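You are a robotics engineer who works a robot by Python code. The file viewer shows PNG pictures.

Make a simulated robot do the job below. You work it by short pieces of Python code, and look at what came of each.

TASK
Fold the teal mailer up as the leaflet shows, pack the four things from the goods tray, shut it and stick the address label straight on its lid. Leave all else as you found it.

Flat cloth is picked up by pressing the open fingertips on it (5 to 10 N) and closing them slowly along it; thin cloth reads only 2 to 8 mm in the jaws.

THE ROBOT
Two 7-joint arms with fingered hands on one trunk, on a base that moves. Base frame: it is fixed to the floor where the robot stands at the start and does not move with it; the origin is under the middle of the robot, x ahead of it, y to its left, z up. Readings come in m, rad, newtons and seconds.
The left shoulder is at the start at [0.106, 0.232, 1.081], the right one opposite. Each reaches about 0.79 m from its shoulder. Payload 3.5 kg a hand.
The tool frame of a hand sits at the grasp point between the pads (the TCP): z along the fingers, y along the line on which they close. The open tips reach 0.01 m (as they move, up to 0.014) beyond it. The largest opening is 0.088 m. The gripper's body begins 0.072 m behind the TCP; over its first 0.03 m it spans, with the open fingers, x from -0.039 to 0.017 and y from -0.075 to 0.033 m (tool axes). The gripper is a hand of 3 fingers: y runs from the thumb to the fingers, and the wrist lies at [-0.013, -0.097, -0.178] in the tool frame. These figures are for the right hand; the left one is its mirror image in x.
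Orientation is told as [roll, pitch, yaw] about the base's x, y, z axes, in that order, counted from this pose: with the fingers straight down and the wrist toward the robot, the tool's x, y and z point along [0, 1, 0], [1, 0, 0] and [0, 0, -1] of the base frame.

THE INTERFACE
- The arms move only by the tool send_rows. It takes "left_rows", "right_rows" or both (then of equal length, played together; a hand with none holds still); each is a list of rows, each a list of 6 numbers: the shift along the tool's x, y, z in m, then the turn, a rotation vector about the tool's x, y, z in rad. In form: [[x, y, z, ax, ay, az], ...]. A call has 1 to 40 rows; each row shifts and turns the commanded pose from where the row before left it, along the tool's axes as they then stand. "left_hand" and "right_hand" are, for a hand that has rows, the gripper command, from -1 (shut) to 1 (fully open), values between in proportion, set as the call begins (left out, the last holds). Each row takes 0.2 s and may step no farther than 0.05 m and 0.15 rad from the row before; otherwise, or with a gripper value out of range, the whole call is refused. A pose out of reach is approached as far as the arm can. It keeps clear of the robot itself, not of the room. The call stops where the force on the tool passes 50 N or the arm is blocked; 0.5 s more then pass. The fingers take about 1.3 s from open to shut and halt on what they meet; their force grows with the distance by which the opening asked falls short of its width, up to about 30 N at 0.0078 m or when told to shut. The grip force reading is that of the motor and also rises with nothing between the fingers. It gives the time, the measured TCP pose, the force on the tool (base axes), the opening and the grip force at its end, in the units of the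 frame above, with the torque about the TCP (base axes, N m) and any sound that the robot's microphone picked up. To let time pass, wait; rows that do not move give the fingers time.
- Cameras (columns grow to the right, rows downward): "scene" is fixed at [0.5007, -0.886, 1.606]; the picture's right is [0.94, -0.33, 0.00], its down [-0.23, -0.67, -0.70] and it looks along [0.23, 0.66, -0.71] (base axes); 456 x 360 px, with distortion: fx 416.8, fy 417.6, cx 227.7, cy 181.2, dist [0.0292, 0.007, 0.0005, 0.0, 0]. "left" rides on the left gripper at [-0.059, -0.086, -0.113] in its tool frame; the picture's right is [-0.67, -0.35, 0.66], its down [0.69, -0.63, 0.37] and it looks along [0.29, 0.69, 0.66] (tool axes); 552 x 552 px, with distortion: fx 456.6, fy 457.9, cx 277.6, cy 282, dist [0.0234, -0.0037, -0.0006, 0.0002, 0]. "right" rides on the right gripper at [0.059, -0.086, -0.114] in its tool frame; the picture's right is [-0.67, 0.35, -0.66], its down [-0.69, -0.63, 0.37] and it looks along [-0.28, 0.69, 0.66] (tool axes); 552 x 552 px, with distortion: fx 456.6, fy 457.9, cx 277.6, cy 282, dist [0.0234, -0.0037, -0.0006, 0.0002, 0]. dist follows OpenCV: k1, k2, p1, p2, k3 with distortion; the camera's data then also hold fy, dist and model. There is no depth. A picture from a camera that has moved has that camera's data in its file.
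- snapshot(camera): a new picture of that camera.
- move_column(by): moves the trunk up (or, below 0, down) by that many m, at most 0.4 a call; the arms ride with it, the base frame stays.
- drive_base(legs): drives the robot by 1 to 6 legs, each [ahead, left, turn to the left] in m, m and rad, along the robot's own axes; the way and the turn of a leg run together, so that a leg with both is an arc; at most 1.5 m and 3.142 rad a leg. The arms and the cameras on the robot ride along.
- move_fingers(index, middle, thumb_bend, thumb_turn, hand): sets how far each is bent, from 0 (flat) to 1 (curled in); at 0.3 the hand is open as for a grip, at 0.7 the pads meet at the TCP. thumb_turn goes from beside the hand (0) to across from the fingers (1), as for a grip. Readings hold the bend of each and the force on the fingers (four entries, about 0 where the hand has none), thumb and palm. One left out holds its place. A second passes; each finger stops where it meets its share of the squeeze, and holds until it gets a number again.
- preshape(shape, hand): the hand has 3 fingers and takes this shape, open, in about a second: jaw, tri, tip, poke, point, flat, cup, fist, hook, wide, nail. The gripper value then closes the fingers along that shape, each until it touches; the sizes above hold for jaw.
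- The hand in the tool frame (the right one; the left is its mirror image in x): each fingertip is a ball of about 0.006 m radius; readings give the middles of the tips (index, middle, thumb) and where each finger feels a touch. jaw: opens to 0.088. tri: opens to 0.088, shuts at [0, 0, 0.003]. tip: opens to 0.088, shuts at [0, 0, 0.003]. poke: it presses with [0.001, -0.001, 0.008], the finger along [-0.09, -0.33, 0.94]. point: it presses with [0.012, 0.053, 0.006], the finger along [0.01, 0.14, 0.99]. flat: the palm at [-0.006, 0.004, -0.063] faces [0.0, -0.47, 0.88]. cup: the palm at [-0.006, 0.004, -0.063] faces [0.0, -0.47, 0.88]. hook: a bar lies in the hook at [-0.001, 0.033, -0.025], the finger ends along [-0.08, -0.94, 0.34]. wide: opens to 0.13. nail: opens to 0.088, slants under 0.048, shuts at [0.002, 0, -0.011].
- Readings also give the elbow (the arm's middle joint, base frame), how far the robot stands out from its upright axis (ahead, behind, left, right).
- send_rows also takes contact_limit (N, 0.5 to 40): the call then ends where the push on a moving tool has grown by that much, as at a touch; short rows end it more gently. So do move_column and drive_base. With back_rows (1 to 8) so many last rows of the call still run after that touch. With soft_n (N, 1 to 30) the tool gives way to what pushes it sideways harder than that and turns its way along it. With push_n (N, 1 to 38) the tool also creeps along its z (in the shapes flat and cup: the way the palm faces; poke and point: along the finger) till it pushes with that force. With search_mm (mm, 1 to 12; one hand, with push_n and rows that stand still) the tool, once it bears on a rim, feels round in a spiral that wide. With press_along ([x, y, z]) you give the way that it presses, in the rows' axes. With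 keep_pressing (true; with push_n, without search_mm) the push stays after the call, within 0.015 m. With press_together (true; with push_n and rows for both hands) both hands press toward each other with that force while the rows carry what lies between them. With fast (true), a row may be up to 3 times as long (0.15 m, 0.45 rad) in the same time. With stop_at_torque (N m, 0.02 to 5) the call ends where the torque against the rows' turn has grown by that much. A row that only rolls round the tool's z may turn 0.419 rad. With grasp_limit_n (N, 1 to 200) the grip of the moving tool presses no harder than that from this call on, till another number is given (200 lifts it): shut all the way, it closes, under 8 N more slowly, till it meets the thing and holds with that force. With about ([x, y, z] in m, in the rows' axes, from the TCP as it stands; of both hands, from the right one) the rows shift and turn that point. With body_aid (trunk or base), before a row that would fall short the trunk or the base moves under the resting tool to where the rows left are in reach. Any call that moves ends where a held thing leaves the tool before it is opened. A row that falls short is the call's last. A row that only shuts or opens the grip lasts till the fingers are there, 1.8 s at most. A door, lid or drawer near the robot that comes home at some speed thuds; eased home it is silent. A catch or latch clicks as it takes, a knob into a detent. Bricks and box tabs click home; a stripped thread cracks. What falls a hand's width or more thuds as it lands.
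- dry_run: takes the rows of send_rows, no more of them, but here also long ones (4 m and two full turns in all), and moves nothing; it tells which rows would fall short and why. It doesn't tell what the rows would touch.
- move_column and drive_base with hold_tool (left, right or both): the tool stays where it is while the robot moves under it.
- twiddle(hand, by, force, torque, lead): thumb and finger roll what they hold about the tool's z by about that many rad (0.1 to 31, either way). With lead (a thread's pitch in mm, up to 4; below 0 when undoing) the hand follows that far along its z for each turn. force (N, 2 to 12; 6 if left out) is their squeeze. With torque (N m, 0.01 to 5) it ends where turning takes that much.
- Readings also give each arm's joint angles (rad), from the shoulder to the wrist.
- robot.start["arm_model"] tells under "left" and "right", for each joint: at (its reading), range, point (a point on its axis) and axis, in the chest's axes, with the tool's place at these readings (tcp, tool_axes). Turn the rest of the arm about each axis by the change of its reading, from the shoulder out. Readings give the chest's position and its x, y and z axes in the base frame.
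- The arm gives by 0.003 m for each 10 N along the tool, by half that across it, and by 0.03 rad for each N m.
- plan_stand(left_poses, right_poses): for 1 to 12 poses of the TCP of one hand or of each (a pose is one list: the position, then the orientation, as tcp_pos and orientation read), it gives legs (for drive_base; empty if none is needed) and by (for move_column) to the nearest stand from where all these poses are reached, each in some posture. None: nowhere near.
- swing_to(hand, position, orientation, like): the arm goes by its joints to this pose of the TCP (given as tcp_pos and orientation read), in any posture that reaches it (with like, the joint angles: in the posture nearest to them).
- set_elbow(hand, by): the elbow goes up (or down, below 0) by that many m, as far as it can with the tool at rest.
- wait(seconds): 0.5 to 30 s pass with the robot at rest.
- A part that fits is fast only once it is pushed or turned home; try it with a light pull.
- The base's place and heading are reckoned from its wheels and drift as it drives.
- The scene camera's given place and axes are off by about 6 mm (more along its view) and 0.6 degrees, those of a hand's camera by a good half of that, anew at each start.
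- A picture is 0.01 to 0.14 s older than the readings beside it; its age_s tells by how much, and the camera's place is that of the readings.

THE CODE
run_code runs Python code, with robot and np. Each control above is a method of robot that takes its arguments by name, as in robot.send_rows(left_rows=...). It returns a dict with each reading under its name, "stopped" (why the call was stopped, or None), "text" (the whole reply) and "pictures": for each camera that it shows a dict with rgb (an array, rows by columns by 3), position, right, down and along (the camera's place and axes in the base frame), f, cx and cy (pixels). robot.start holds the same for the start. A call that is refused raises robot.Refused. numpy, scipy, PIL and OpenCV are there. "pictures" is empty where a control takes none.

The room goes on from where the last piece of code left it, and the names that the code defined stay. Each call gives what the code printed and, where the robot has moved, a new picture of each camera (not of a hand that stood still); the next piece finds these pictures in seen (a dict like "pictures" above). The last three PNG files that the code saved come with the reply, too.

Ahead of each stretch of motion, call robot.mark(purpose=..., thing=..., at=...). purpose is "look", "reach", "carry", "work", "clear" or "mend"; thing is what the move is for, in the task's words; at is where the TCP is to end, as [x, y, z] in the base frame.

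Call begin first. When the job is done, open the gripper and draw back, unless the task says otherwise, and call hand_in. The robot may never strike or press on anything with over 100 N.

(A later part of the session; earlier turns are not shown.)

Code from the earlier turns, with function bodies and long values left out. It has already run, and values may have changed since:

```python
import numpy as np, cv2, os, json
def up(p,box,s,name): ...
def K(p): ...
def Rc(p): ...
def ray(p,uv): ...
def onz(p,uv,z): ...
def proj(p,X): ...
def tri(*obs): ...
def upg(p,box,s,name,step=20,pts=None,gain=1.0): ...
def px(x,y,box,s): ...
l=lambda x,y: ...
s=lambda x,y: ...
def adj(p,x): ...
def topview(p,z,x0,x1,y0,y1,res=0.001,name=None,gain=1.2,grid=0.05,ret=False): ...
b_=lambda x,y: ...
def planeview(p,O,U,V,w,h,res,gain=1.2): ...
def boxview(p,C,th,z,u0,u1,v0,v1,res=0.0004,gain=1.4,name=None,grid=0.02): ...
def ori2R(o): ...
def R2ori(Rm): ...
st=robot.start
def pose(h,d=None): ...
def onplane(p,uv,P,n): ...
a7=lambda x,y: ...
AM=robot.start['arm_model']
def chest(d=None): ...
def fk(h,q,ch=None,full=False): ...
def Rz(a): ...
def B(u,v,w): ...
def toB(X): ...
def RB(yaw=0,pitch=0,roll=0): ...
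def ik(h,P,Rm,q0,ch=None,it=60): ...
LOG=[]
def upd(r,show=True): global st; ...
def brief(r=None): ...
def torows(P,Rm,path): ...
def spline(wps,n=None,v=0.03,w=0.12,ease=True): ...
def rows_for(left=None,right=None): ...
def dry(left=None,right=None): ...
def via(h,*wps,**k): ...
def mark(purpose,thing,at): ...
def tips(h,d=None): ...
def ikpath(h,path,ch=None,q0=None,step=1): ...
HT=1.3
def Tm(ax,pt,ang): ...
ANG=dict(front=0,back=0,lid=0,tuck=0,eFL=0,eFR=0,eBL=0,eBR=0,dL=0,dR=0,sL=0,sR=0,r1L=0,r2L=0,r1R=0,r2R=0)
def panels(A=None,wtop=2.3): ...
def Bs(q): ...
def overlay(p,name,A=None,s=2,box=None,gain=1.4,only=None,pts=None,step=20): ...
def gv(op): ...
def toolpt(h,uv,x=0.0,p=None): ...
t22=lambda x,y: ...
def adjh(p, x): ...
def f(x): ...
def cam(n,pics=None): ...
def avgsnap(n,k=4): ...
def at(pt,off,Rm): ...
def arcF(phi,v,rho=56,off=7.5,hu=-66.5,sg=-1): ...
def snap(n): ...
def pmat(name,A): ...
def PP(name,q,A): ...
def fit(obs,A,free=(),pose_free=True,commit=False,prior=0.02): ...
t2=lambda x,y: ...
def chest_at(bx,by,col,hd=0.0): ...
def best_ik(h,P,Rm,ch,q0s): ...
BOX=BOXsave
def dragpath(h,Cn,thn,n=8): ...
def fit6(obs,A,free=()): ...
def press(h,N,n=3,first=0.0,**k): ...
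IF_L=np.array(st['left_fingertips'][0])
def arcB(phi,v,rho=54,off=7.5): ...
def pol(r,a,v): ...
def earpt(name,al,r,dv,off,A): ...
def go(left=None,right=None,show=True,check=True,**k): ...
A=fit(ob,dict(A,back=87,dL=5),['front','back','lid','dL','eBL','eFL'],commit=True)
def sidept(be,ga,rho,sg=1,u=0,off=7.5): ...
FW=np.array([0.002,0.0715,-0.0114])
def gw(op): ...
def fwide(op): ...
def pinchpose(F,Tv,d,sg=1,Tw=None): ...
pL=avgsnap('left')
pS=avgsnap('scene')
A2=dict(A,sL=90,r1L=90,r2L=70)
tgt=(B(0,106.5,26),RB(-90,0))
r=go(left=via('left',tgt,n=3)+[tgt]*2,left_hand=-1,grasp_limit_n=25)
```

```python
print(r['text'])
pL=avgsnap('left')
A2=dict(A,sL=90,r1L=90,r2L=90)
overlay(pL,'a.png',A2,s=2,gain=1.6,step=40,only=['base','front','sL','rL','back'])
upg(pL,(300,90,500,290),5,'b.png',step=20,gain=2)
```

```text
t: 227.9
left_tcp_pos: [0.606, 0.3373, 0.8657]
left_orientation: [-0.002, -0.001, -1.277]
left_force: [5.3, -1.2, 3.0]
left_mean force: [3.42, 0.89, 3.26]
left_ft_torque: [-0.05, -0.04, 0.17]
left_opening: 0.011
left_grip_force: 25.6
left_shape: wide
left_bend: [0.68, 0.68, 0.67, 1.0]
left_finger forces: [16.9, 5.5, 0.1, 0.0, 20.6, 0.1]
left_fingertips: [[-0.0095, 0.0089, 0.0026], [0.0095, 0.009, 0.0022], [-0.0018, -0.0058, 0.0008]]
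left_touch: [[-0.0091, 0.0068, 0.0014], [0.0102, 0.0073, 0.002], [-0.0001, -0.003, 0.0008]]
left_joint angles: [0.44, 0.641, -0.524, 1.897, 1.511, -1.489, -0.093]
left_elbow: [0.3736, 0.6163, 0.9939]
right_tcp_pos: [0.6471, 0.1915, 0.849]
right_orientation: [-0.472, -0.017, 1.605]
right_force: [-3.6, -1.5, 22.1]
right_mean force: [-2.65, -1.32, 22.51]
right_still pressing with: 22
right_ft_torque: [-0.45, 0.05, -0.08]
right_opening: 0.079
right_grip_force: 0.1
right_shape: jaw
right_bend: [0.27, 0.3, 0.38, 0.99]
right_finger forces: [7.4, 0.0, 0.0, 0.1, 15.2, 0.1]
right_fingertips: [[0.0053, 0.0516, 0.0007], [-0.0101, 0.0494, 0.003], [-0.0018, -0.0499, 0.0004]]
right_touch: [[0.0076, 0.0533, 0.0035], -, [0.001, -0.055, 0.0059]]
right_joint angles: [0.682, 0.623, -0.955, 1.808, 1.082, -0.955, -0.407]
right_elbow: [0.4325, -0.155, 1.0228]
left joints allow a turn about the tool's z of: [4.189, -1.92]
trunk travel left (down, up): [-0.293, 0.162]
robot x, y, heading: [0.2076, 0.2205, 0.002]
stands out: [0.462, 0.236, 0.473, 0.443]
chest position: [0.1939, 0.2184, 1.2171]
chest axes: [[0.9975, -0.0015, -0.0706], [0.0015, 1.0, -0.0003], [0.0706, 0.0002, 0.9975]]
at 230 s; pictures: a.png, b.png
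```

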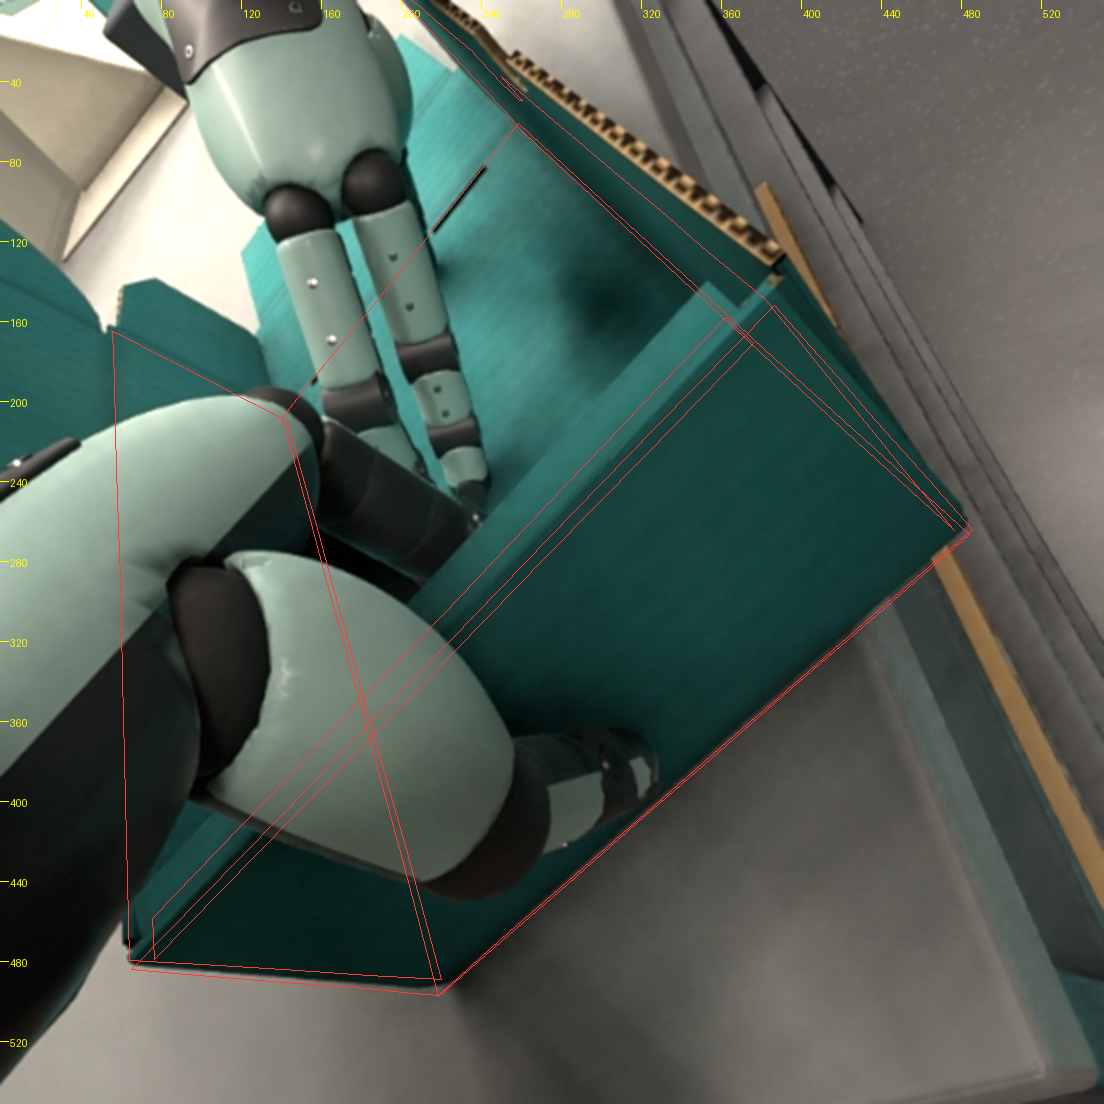

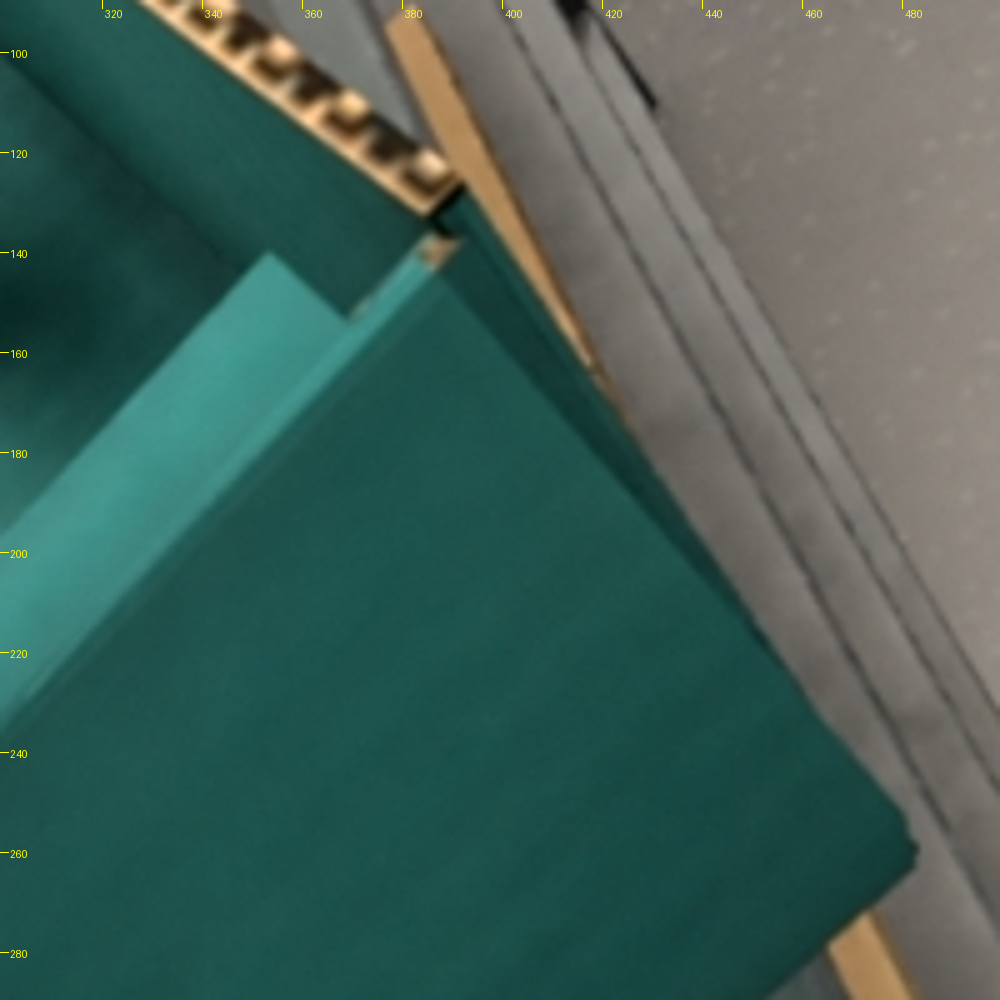

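```python
tgt=(B(-1.5,111.5,22.5),RB(-90,0))
mark('work','teal mailer: left inner wall',tgt[0])
r=go(left=via('left',tgt,n=3)+[tgt]*2)
print(tips('left'), st['left_grip_force'],st['left_touch'],st['left_mean force'],st['right_mean force'])
```

```text
t 231.9 stopped: None
  left B [ -3.7 109.   23. ] ori [ -0.2  -0.2 -73.6] F [ 0.35 -4.39  7.4 ] op 0.0109 ff [15.2, 9.1, 0.0, 0.0, 19.1, 0.1] elb [0.3702, 0.6158, 0.9929]
  right B [ -3.8 -43.3   9.2] ori [-27.2  -0.9  92. ] F [-2.74  0.62 20.6 ] op 0.0785 ff [6.1, 0.1, 0.1, 0.0, 15.0, 0.0] elb [0.4325, -0.155, 1.0228]
  >> left joints allow a turn about the tool's z of: [4.189, -1.92]
[[ -5.1368  99.1719  21.2448]
 [  5.1627  98.8007  21.7048]
 [ -2.4211 114.7581  22.472 ]] 24.7 [[-0.0012, 0.0066, 0.0019], [0.0088, 0.0078, 0.0006], [0.0013, -0.0031, 0.0014]] [1.26, -4.43, 8.32] [-1.78, 0.33, 21.29]
at 232 s; pictures: scene, left
```

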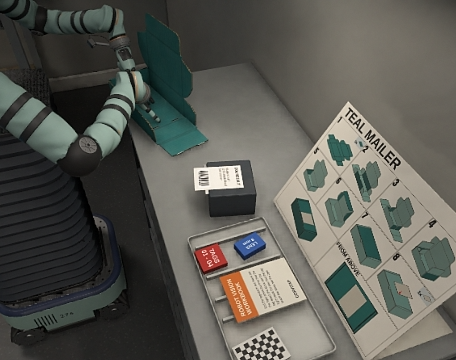

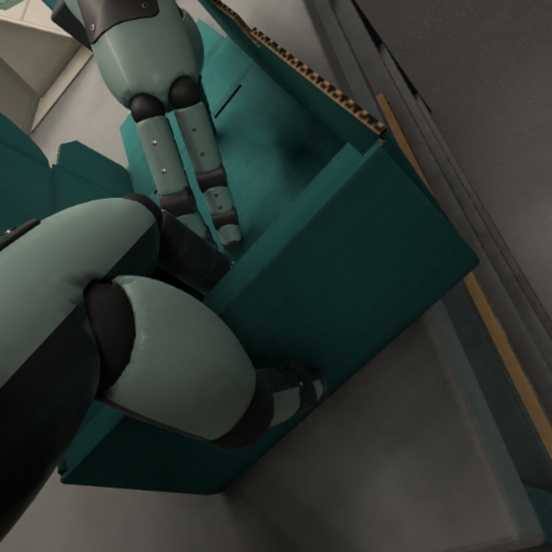

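```python
pL=avgsnap('left'); pS=avgsnap('scene',6)
A2=dict(A,sL=92,r1L=85,r2L=90)
overlay(pL,'a.png',A2,s=2,gain=1.6,step=40,only=['base','front','sL','rL','back','slotR0','slotR1'])
upg(pL,(300,90,500,290),5,'b.png',step=20,gain=2)
upg(pL,(30,400,250,520),5,'c.png',step=20,gain=3.5)
print(HT)
```

```text
1.3
at 235 s; pictures: a.png, b.png, c.png
```

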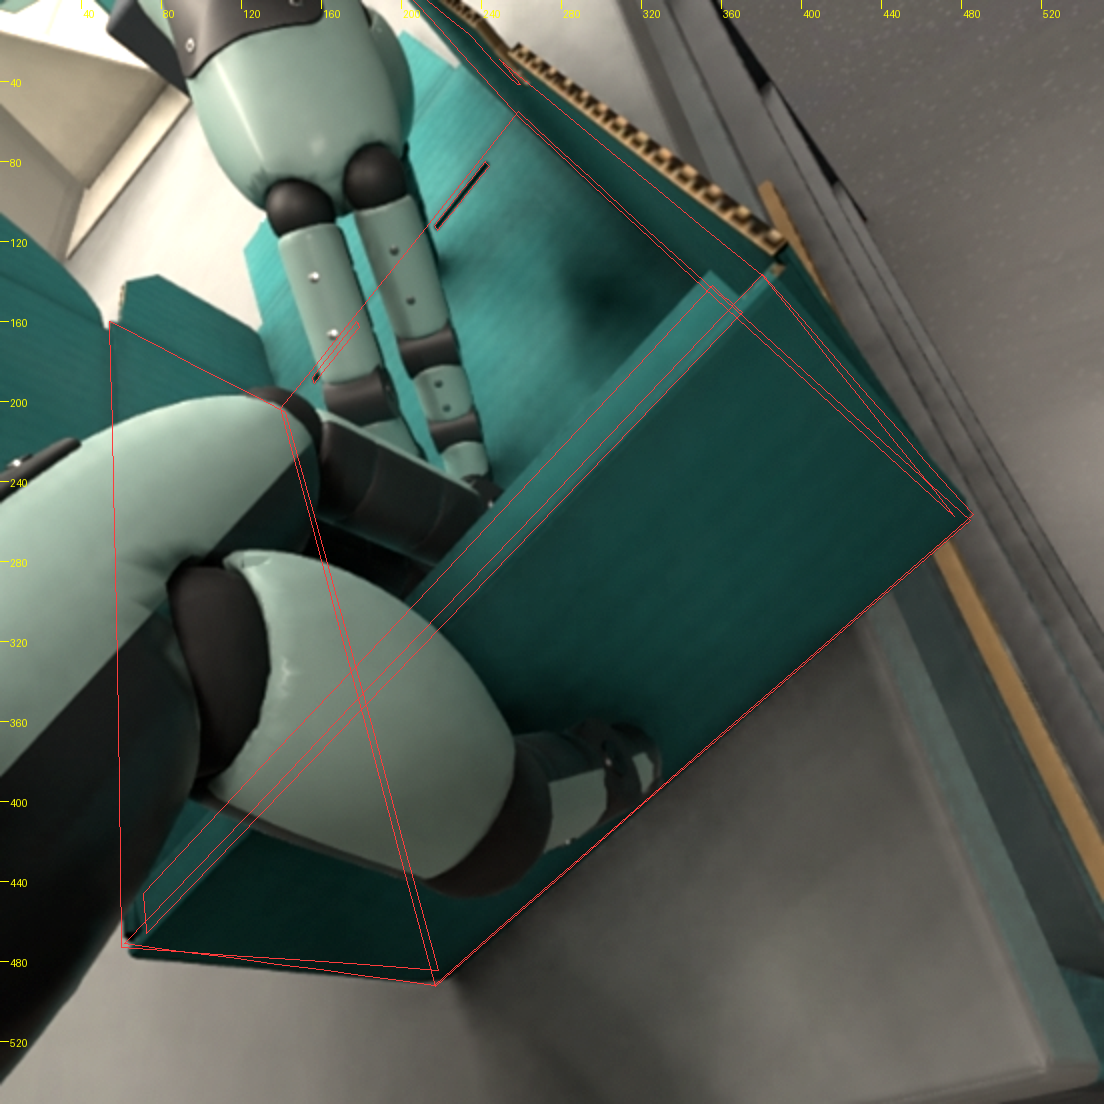

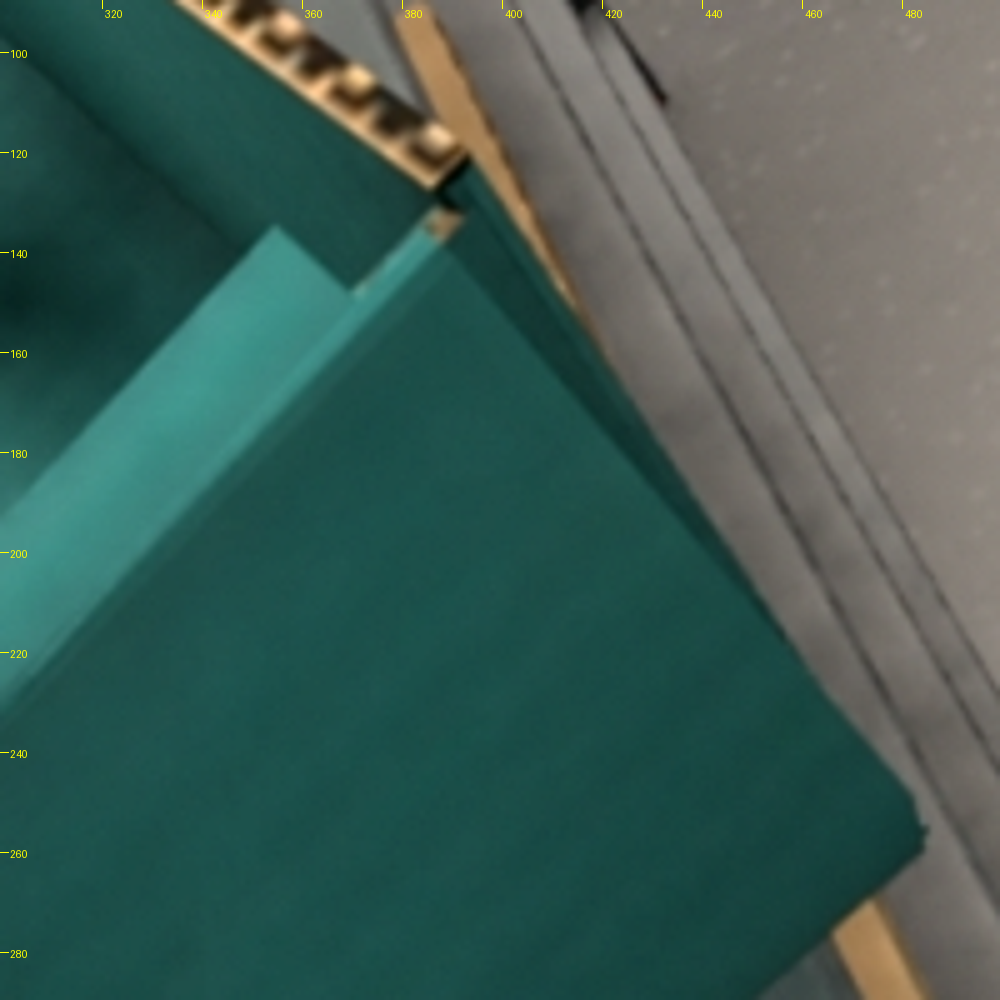

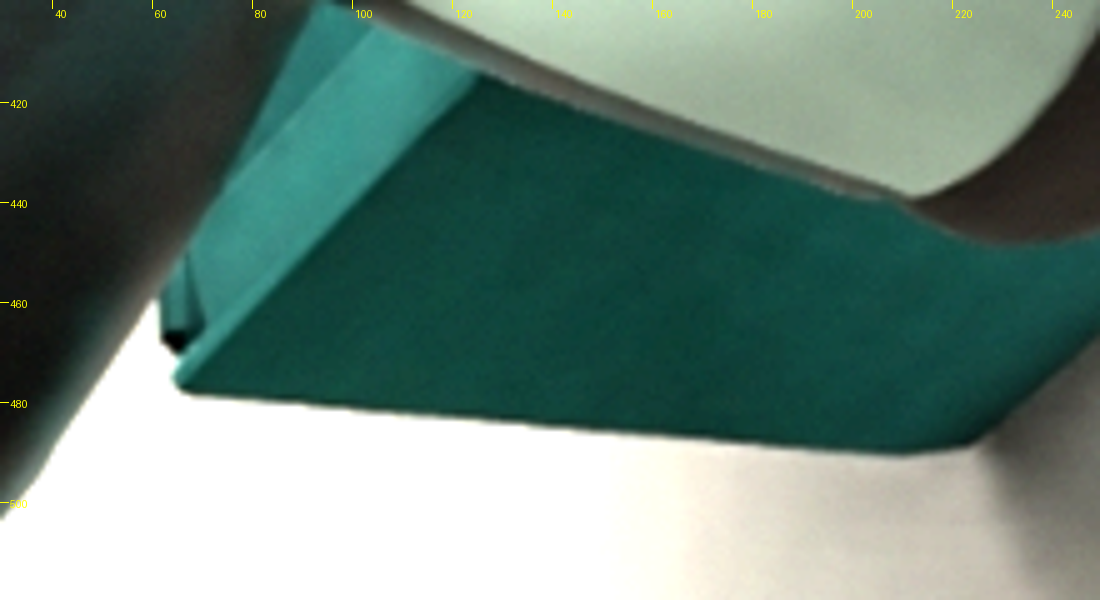

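```python
for i,d in list(enumerate(LOG))[-34:]:
    if 'left_tcp_pos' not in d: continue
    print(i,d['t'],d['stopped'] and d['stopped'][:25],'| L',d['left_shape'],np.round(toB(d['left_tcp_pos'])),np.round(np.degrees(d['left_orientation'])),'ti',np.round(tips('left',d)[0]),np.round(d['left_force'],1),'| R',np.round(toB(d['right_tcp_pos'])),np.round(np.degrees(d['right_orientation'])),np.round(d['right_force'],1))
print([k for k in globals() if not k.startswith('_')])
```

```text
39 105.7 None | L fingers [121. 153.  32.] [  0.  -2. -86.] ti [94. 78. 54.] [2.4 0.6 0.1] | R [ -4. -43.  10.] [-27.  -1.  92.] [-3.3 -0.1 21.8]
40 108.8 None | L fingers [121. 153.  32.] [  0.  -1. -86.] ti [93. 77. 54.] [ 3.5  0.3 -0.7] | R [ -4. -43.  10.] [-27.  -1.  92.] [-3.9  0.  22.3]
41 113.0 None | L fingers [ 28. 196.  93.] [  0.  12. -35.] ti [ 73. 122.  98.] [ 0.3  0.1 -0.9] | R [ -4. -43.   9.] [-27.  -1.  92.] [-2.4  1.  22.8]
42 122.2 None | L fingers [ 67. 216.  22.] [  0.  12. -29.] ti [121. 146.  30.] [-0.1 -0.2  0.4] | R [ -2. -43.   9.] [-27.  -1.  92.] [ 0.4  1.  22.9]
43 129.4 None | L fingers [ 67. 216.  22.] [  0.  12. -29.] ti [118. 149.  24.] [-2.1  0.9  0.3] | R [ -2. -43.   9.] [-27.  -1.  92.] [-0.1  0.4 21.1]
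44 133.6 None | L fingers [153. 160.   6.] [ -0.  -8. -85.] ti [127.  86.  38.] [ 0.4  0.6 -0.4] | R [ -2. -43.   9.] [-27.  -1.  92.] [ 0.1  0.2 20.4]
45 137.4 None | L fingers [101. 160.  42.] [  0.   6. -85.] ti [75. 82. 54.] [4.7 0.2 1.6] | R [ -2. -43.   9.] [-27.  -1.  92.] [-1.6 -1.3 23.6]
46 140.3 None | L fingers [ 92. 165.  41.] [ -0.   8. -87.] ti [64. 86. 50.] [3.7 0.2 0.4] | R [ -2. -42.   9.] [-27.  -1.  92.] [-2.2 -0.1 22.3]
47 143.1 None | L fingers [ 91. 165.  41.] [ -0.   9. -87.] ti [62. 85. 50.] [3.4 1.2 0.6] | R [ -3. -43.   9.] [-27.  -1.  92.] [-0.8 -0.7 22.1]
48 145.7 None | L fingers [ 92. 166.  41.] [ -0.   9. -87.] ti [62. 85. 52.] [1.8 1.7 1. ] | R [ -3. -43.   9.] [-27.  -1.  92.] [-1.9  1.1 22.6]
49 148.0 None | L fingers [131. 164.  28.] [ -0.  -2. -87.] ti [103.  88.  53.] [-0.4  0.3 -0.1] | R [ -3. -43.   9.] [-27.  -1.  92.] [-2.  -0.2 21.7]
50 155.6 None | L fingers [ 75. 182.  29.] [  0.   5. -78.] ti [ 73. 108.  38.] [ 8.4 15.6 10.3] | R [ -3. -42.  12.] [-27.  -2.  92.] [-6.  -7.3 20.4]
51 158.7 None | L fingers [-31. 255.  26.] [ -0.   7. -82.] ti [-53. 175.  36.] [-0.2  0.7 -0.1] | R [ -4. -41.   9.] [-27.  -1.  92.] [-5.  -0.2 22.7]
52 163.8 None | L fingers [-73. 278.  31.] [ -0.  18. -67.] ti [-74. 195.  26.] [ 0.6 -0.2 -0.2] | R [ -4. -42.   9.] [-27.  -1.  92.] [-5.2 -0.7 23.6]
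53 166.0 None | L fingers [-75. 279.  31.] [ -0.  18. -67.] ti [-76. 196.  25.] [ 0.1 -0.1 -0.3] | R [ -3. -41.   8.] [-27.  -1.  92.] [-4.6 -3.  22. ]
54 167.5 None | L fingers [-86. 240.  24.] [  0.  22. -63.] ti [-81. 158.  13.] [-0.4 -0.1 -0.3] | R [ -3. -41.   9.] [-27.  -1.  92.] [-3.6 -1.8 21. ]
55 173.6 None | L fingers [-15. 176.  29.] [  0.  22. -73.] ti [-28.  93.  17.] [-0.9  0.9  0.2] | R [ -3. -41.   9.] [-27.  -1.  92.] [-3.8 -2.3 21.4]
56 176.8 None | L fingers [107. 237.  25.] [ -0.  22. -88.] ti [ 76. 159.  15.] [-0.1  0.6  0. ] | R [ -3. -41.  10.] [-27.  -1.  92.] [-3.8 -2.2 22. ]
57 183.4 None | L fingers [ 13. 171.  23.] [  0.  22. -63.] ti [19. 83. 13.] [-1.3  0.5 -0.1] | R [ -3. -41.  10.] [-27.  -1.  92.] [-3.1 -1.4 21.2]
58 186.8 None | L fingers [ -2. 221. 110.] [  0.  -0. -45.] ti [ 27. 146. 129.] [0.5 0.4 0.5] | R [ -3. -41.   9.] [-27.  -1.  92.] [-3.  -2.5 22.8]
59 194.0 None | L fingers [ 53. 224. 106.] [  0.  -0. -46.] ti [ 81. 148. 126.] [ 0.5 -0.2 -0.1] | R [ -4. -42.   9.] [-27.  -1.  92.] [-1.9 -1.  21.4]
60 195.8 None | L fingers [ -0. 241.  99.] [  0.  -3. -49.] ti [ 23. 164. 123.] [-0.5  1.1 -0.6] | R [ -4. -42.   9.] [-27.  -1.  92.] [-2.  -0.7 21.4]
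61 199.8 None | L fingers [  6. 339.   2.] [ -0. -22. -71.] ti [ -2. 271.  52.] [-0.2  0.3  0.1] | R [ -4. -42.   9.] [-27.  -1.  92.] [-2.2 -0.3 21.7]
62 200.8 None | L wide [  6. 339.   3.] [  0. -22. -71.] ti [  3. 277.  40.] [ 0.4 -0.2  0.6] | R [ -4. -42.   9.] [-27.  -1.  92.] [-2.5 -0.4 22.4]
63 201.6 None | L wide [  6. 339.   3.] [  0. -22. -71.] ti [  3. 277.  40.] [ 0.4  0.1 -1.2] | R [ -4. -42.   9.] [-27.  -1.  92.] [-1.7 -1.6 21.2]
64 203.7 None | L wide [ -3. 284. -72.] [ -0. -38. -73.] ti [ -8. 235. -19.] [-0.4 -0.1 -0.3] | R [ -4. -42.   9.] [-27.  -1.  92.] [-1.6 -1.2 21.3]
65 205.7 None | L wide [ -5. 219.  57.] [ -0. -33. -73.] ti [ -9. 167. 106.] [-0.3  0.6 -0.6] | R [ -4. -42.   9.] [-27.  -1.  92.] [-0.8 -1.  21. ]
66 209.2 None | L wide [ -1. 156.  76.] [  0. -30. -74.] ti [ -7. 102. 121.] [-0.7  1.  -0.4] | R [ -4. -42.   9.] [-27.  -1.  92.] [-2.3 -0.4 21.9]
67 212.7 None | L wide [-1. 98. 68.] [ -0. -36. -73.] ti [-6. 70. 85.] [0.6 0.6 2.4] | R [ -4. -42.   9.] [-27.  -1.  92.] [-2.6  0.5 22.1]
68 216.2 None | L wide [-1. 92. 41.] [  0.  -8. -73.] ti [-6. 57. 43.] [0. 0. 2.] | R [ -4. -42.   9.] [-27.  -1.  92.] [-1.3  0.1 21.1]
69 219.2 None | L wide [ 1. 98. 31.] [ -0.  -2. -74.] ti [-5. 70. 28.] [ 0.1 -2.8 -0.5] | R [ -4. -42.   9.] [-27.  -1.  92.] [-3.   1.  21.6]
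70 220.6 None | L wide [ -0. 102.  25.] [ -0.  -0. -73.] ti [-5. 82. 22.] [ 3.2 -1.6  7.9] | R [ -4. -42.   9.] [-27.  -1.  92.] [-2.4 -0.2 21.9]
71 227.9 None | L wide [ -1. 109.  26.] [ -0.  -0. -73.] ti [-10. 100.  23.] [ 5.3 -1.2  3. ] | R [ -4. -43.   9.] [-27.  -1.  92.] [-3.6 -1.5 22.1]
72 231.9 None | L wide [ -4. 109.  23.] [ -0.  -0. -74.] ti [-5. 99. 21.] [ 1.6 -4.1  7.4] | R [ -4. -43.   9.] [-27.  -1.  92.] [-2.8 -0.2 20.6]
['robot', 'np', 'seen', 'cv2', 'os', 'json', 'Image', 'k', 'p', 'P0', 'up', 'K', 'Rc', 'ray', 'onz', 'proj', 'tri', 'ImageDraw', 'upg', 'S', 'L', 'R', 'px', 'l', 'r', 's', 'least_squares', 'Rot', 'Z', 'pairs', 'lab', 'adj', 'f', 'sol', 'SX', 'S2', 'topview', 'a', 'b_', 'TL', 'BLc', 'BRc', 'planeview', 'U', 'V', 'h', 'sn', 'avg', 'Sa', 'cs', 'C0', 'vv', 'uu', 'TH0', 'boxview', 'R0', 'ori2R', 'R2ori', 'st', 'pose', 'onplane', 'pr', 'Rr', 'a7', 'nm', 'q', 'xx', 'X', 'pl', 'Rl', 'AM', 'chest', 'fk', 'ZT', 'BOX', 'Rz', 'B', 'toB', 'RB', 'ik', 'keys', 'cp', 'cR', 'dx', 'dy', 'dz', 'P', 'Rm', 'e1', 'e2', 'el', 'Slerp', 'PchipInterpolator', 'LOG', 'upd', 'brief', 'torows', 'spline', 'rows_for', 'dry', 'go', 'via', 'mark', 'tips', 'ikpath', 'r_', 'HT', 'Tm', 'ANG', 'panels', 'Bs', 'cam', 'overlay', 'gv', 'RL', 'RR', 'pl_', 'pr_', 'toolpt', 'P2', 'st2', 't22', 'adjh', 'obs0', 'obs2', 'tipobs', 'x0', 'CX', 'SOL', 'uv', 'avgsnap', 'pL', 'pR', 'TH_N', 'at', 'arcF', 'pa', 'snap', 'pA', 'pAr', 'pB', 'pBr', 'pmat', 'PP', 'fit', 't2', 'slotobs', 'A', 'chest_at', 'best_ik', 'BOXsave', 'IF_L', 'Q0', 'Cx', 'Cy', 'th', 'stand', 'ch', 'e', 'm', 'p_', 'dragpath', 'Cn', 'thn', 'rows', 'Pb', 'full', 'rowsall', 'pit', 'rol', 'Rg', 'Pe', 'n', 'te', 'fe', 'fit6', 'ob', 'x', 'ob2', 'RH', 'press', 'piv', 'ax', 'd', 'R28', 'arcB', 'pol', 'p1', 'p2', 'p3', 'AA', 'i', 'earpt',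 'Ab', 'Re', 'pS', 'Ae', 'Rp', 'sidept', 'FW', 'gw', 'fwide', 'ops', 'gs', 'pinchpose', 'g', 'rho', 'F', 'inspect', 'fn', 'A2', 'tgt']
at 235 s; pictures: none, as the robot has not moved
```

```python
def inbox(p):
    return (toB(p[0]),Rz(BOX['th']).T@p[1])
def frombox(q):
    return (B(*q[0]),Rz(BOX['th'])@q[1])
def mirror(q):
    return (q[0]*np.array([1,-1,1]),np.diag([1,-1,1])@q[1]@np.diag([-1,1,1]))
HOLD_R=inbox(pose('right')); HOLD_L=mirror(HOLD_R)
print(HOLD_L)
Cn=(0.645,0.212); thn=np.radians(-25)
pl_=[pose('left')]*1+dragpath('left',Cn,thn,11)
PR,RR_=pose('right')
pr0=dragpath('right',Cn,thn,11)
offR=np.array([0.003,0,-0.012])
pr_=[(PR+RR_@offR*0.8,RR_)]+[(p_+T_@offR,T_) for p_,T_ in pr0]
dry(left=pl_,right=pr_)
ikpath('left',pl_,step=4); qR=ikpath('right',pr_,step=4)
print(RR_)
```

```text
(array([-3.8198, 43.2681,  9.2   ]), array([[ 0.8585,  0.2548,  0.445 ],
       [ 0.2338, -0.9669,  0.1026],
       [ 0.4564,  0.016 , -0.8896]]))
every row is in reach
left fingertips at the last pose, as now bent (base frame): [[0.68, 0.308, 0.858], [0.692, 0.303, 0.859], [0.69, 0.321, 0.86]]
right fingertips at the last pose, as now bent (base frame): [[0.649, 0.22, 0.847], [0.659, 0.21, 0.852], [0.589, 0.14, 0.85]]
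0 [ 0.44  0.64 -0.53  1.88  1.52 -1.48 -0.11] 0.0 0.0 [0.37 0.61 0.99]
4 [ 0.56  0.61 -0.55  1.7   1.71 -1.56 -0.35] 0.0 0.0 [0.4  0.6  1.01]
8 [ 0.81  0.49 -0.61  1.28  1.98 -1.79 -0.74] 0.0 0.0 [0.47 0.55 1.04]
11 [ 0.9   0.42 -0.63  1.1   2.04 -1.88 -0.87] 0.0 0.0 [0.49 0.53 1.05]
0 [ 0.68  0.63 -0.95  1.84  1.08 -0.97 -0.38] 0.0 0.0 [ 0.43 -0.16  1.02]
4 [ 0.58  0.58 -0.89  1.93  0.84 -1.13 -0.07] 0.0 0.0 [ 0.4  -0.15  1.  ]
8 [ 0.43  0.4  -0.83  2.    0.53 -1.46  0.36] 0.0 0.0 [ 0.37 -0.11  0.96]
11 [ 0.4   0.32 -0.81  1.99  0.44 -1.57  0.47] 0.0 0.0 [ 0.35 -0.09  0.94]
[[-0.8895 -0.0352  0.4557]
 [-0.024   0.9993  0.0303]
 [-0.4564  0.016  -0.8896]]
at 237 s; pictures: scene
```

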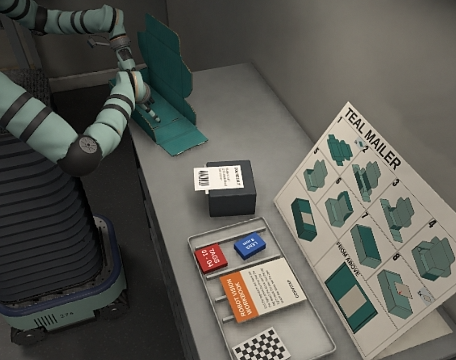

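```python
for h in('left','right'):
    print(h,[np.round(j['range'],2).tolist() for j in AM[h]['joints']] if 'joints' in AM[h] else AM[h])
IF_R=np.array(IF_L)*np.array([-1,1,1]); FWR=np.array(FW)*np.array([-1,1,1]); print(IF_R,FWR)
save=dict(C=BOX['C'].copy(),th=BOX['th'])
BOX['C']=np.r_[Cn,0.8402]; BOX['th']=thn
try:
    q=np.array([0.9,0.42,-0.63,1.1,2.04,-1.88,-0.87])
    ikpath('left',spline([pl_[-1],(B(0,109,100),RB(-85,0,10)),frombox(HOLD_L)],n=6),q0=q)
    A9=dict(front=90,back=90)
    seq=[pr_[-1],(B(-60,-150,130),RB(80,-15)),at(earpt('eFR',0,16,47,-14,A9),IF_R,RB(80,-22)),at(earpt('eFR',120,16,47,-7.5,A9),IF_R,RB(90,-22)),
         at(earpt('eBR',0,16,47,-14,A9),IF_R,RB(105,-22)),at(earpt('eBR',120,16,47,-7.5,A9),IF_R,RB(80,-22)),
         at((-35,-275,45),FWR,RB(90,22)),at((-35,-235,-19),FWR,RB(90,38)),at((-10,-167,106),FWR,RB(90,33)),(B(0,-98,68),RB(90,36)),(B(0,-104,25),RB(90,0))]
    q=qR
    for a0,a1 in zip(seq[:-1],seq[1:]):
        q=ikpath('right',spline([a0,a1],n=3),q0=q,step=5)
finally:
    BOX.update(save)
```

```text
left {'at': [2.03313, 1.15488, -1.0554, 2.05425, 2.16613, -2.06944, 2.04954], 'range': [[-1.15192, 2.96706], [-0.40143, 2.56563], [-2.56563, 2.56563], [0.03491, 2.51327], [-2.86234, 2.86234], [-2.86234, 2.86234], [-3.00197, 3.00197]], 'point': [[0.036, 0.1736, 0.0004], [0.0537, 0.2325, 0.028], [0.1066, 0.2898, 0.0735], [0.2407, 0.4016, 0.1953], [0.2653, 0.3188, 0.2371], [0.2753, 0.1303, 0.2835], [0.3183, 0.1303, 0.2491]], 'axis': [[0.0009, -0.9555, -0.295], [-0.4491, -0.264, 0.8536], [-0.5857, -0.6346, -0.5043], [0.7233, -0.1283, -0.6785], [-0.0517, 0.9698, -0.2385], [-0.8708, 0.3986, -0.288], [-0.7809, 0.0002, 0.6247]], 'slides': [False, False, False, False, False, False, False], 'tcp': [0.4132, 0.1176, 0.1352], 'tool_axes': [[-0.0002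, 1.0, -0.0006], [0.9689, 0.0003, 0.2477], [0.2477, -0.0005, -0.9688]]}
right {'at': [1.61757, 1.64829, -0.55292, 2.21727, 2.35672, -2.05478, 1.72334], 'range': [[-1.15192, 2.96706], [-0.40143, 2.56563], [-2.56563, 2.56563], [0.03491, 2.51327], [-2.86234, 2.86234], [-2.86234, 2.86234], [-3.00197, 3.00197]], 'point': [[0.0359, -0.1724, 0.0006], [0.0558, -0.2336, 0.0206], [0.0756, -0.3175, 0.0477], [0.1353, -0.5026, 0.1339], [0.1707, -0.4394, 0.1969], [0.2178, -0.2734, 0.2863], [0.2608, -0.2734, 0.2519]], 'axis': [[-0.0012, -0.9552, 0.296], [0.0501, -0.2957, -0.954], [0.2192, -0.9286, 0.2994], [-0.8555, -0.0354, 0.5166], [0.2423, 0.8543, 0.4599], [0.9254, 0.1316, 0.3555], [0.7807, -0.0006, -0.6249]], 'slides': [False, False, False, False, False, False, False], 'tcp': [0.3557, -0.2608, 0.1379], 'tool_axes': [[0.0003, 1.0, -0.0006], [0.9689, -0.0001, 0.2474], [0.2474, -0.0006, -0.9689]]}
[ 0.0097  0.0818 -0.0222] [-0.002   0.0715 -0.0114]
0 [ 0.9   0.49 -0.6   1.26  2.06 -1.86 -0.77] 0.0 0.0 [0.48 0.54 1.06]
1 [ 0.88  0.54 -0.57  1.4   2.04 -1.82 -0.7 ] 0.0 0.0 [0.48 0.56 1.06]
2 [ 0.82  0.55 -0.53  1.52  1.92 -1.73 -0.7 ] 0.0 0.0 [0.47 0.57 1.05]
3 [ 0.71  0.52 -0.51  1.64  1.72 -1.6  -0.71] 0.0 0.0 [0.44 0.57 1.02]
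4 [ 0.6   0.45 -0.52  1.7   1.5  -1.47 -0.76] 0.0 0.0 [0.42 0.56 0.99]
5 [ 0.48  0.37 -0.54  1.69  1.3  -1.33 -0.86] 0.0 0.0 [0.39 0.54 0.96]
0 [ 0.37  0.31 -0.66  2.14  0.78 -1.88  0.5 ] 0.0 0.0 [ 0.35 -0.09  0.94]
2 [ 0.49  0.39 -0.38  2.33  1.95 -2.72  1.23] 0.0 0.0 [ 0.39 -0.11  0.97]
0 [ 0.34  0.37 -0.35  2.36  1.87 -2.73  1.11] 0.0 0.0 [ 0.34 -0.11  0.95]
2 [-0.03  0.14 -0.18  2.36  1.52 -2.74  0.6 ] 0.0 0.0 [ 0.23 -0.06  0.91]
0 [ 0.07  0.13 -0.18  2.27  1.54 -2.74  0.57] 0.0 0.0 [ 0.26 -0.06  0.92]
2 [ 0.26  0.04 -0.12  2.02  1.48 -2.72  0.39] 0.0 0.0 [ 0.32 -0.03  0.92]
0 [ 0.33  0.09 -0.03  1.93  1.54 -2.72  0.25] 0.0 0.0 [ 0.34 -0.04  0.93]
2 [ 0.5   0.17  0.18  1.63  1.56 -2.7  -0.15] 0.0 0.0 [ 0.39 -0.06  0.96]
0 [ 0.44  0.12  0.13  1.74  1.51 -2.69  0.02] 0.0 0.0 [ 0.37 -0.05  0.95]
2 [ 0.31 -0.03 -0.01  1.94  1.31 -2.66  0.35] 0.0 0.0 [ 0.33 -0.01  0.93]
0 [ 0.12  0.04  0.14  2.11  1.45 -2.45  0.06] 0.0 0.0 [ 0.28 -0.04  0.92]
2 [-0.19  0.13  0.58  2.    2.13 -2.25 -0.56] 0.0 0.0 [ 0.17 -0.08  0.92]
0 [-0.16  0.05  0.6   1.9   2.12 -2.26 -0.67] 0.0 0.0 [ 0.18 -0.05  0.92]
2 [-0.06 -0.07  0.69  1.58  2.11 -2.26 -0.95] 0.0 0.0 [ 0.21 -0.02  0.91]
0 [-0.07 -0.08  0.62  1.75  2.09 -2.23 -0.81] 0.0 0.0 [ 0.21 -0.01  0.91]
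2 [-0.   -0.05  0.48  2.05  2.01 -2.17 -0.46] 0.0 0.0 [ 0.23 -0.02  0.91]
0 [ 0.05 -0.13  0.44  2.03  1.91 -2.15 -0.47] 0.0 0.0 [0.25 0.01 0.91]
2 [ 0.17 -0.33  0.4   1.95  1.64 -2.08 -0.56] 0.0 0.0 [0.28 0.07 0.93]
0 [ 0.19 -0.32  0.34  1.98  1.48 -2.14 -0.47] 0.0 0.0 [0.29 0.07 0.93]
2 [ 0.26 -0.32  0.17  1.93  1.11 -2.29 -0.28] 0.0 0.0 [0.31 0.07 0.94]
at 237 s; pictures: none, as the robot has not moved
```

```python
for i in (54,55,56,57,61,64,65,66,67,68,70): print(i,LOG[i]['left_joint angles'],LOG[i]['left_elbow'])
def test(Cn,thn):
    pl_=[pose('left')]*1+dragpath('left',Cn,thn,11)
    pr0=dragpath('right',Cn,thn,11)
    pr_=[(PR+RR_@offR*0.8,RR_)]+[(p_+T_@offR,T_) for p_,T_ in pr0]
    q=ikpath('left',pl_,step=40); qR=ikpath('right',pr_,step=40)
    save=dict(C=BOX['C'].copy(),th=BOX['th'])
    BOX['C']=np.r_[Cn,0.8402]; BOX['th']=thn
    try:
        ikpath('left',spline([pl_[-1],(B(0,109,100),RB(-85,0,10)),frombox(HOLD_L)],n=6),q0=q,step=40)
        seq=[pr_[-1],(B(-50,-130,130),RB(80,-5)),at(earpt('eFR',0,16,47,-14,A9),IF_R,RB(80,-22)),at(earpt('eFR',120,16,47,-7.5,A9),IF_R,RB(90,-22)),
         at(earpt('eBR',0,16,47,-14,A9),IF_R,RB(105,-22)),at(earpt('eBR',120,16,47,-7.5,A9),IF_R,RB(80,-22)),
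         at((-35,-275,45),FWR,RB(90,22)),at((-35,-235,-19),FWR,RB(90,38)),at((-10,-167,106),FWR,RB(90,33)),(B(0,-98,68),RB(90,36)),(B(0,-104,25),RB(90,0))]
        q=qR
        for a0,a1 in zip(seq[:-1],seq[1:]):
            for p_,T_ in spline([a0,a1],n=4): q,e1,e2,el=ik('right',p_,T_,q,None)
            print(np.round(q,2),round(e1,3),np.round(el,2))
    finally:
        BOX.update(save)
    return pl_,pr_
Cn=(0.641,0.18); thn=np.radians(-20)
pl_,pr_=test(Cn,thn)
```

```text
54 [0.276, 0.976, -0.599, 2.318, 1.477, -1.765, 0.468] [0.3193, 0.6905, 1.041]
55 [0.565, 0.794, -0.691, 1.998, 1.593, -1.822, 0.264] [0.4008, 0.6403, 1.0332]
56 [0.675, 0.789, -0.548, 1.508, 1.778, -1.848, -0.41] [0.4252, 0.6382, 1.0572]
57 [0.59, 0.763, -0.667, 1.895, 1.55, -1.799, 0.356] [0.4069, 0.6338, 1.0308]
61 [-0.084, 0.812, 0.075, 1.616, 2.304, -1.543, -1.026] [0.2269, 0.6759, 1.01]
64 [0.038, 0.562, 0.017, 1.225, 2.452, -1.682, -1.339] [0.2585, 0.6201, 0.9596]
65 [0.0, 0.695, -0.024, 1.84, 2.218, -1.379, -0.878] [0.2448, 0.6505, 0.9861]
66 [0.131, 0.656, -0.147, 1.918, 1.997, -1.295, -0.681] [0.2859, 0.6373, 0.9761]
67 [0.178, 0.51, -0.216, 1.848, 1.922, -1.215, -0.747] [0.3006, 0.5952, 0.9549]
68 [0.4, 0.613, -0.468, 1.913, 1.534, -1.391, -0.183] [0.3627, 0.6101, 0.9836]
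70 [0.456, 0.637, -0.541, 1.89, 1.504, -1.477, -0.079] [0.3793, 0.6116, 0.9955]
0 [ 0.44  0.64 -0.53  1.88  1.52 -1.48 -0.11] 0.0 0.0 [0.37 0.61 0.99]
11 [ 0.86  0.4  -0.64  1.21  1.95 -1.78 -0.75] 0.0 0.0 [0.48 0.52 1.04]
0 [ 0.68  0.63 -0.95  1.84  1.08 -0.97 -0.38] 0.0 0.0 [ 0.43 -0.16  1.02]
11 [ 0.38  0.47 -0.79  2.06  0.54 -1.45  0.36] 0.0 0.0 [ 0.35 -0.13  0.96]
0 [ 0.86  0.46 -0.62  1.36  1.96 -1.77 -0.65] 0.0 0.0 [0.48 0.54 1.05]
5 [ 0.5   0.32 -0.62  1.72  1.13 -1.27 -0.68] 0.0 0.0 [0.39 0.52 0.96]
[ 0.48  0.78 -0.41  2.32  1.65 -1.86  0.61] 0.0 [ 0.37 -0.21  1.03]
[ 0.14  0.9  -0.43  2.33  1.5  -1.88  0.44] 0.0 [ 0.28 -0.25  1.02]
[ 0.45  0.74 -0.54  2.    1.6  -1.94  0.26] 0.0 [ 0.37 -0.2   1.01]
[ 0.6   0.76 -0.4   1.51  1.76 -1.96 -0.4 ] 0.0 [ 0.41 -0.2   1.04]
[ 0.49  0.74 -0.52  1.91  1.56 -1.9   0.35] 0.0 [ 0.38 -0.2   1.02]
[-0.27  0.79  0.17  1.78  2.29 -1.53 -1.02] 0.0 [ 0.17 -0.24  1.01]
[-0.12  0.54  0.09  1.37  2.43 -1.65 -1.34] 0.0 [ 0.2  -0.18  0.96]
[-0.08  0.68  0.05  1.87  2.22 -1.39 -0.88] 0.0 [ 0.22 -0.21  0.98]
[ 0.13  0.51 -0.15  1.86  1.92 -1.23 -0.75] 0.0 [ 0.28 -0.16  0.95]
[ 0.41  0.67 -0.49  1.91  1.5  -1.47 -0.08] 0.0 [ 0.36 -0.19  0.99]
at 237 s; pictures: none, as the robot has not moved
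```

```python
mark('carry','teal mailer',pl_[-1][0])
r=go(left=pl_,right=pr_)
BOX['C']=np.r_[Cn,0.8402]; BOX['th']=thn
brief(); print(tips('left'),tips('right'))
pL=avgsnap('left'); pS=avgsnap('scene')
A.update(sL=92,r1L=86,r2L=92)
overlay(pL,'a.png',A,s=2,gain=1.6,step=40,only=['base','front','sL','rL','back','slotR0','slotR1','eBR','eFR','iR','sR'])
overlay(pS,'b.png',A,s=5,box=(90,20,290,220),gain=1.3)
```

```text
t 239.9 stopped: None
  left B [52.  40.2 22.3] ori [  -0.7   -0.1 -110.4] F [-0.56  5.08  7.9 ] op 0.0104 ff [11.5, 7.6, 0.0, 0.1, 21.9, 0.0] elb [0.4818, 0.5284, 1.038]
  right B [-45.1 -77.5  10.4] ori [-26.5  -1.   55.5] F [ 1.33 -1.13  4.  ] op 0.0765 ff [0.7, 0.0, 0.1, 0.0, 4.2, 0.1] elb [0.3481, -0.1336, 0.9551]
  >> left joints allow a turn about the tool's z of: [3.142, -2.618] | right joints allow a turn about the tool's z of: [1.222, -5.061]
t 239.9 stopped: None
  left B [ -3.1 112.4  22.3] ori [  -0.7   -0.1 -110.4] F [-3.49  3.73  7.9 ] op 0.0104 ff [11.5, 7.6, 0.0, 0.1, 21.9, 0.0] elb [0.4818, 0.5284, 1.038]
  right B [-10.5 -40.   10.4] ori [-26.5  -1.   55.5] F [ 1.74 -0.11  4.  ] op 0.0765 ff [0.7, 0.0, 0.1, 0.0, 4.2, 0.1] elb [0.3481, -0.1336, 0.9551]
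  >> left joints allow a turn about the tool's z of: [3.142, -2.618] | right joints allow a turn about the tool's z of: [1.222, -5.061]
[[ -6.6196 104.829   19.7486]
 [  6.6312 104.6387  23.99  ]
 [ -4.606  120.4152  19.9102]] [[ -1.2332   9.8474   7.6872]
 [ 11.9827   5.1894  13.056 ]
 [-22.7058 -85.4451   8.7058]]
at 241 s; pictures: scene, right, left, a.png, b.png
```

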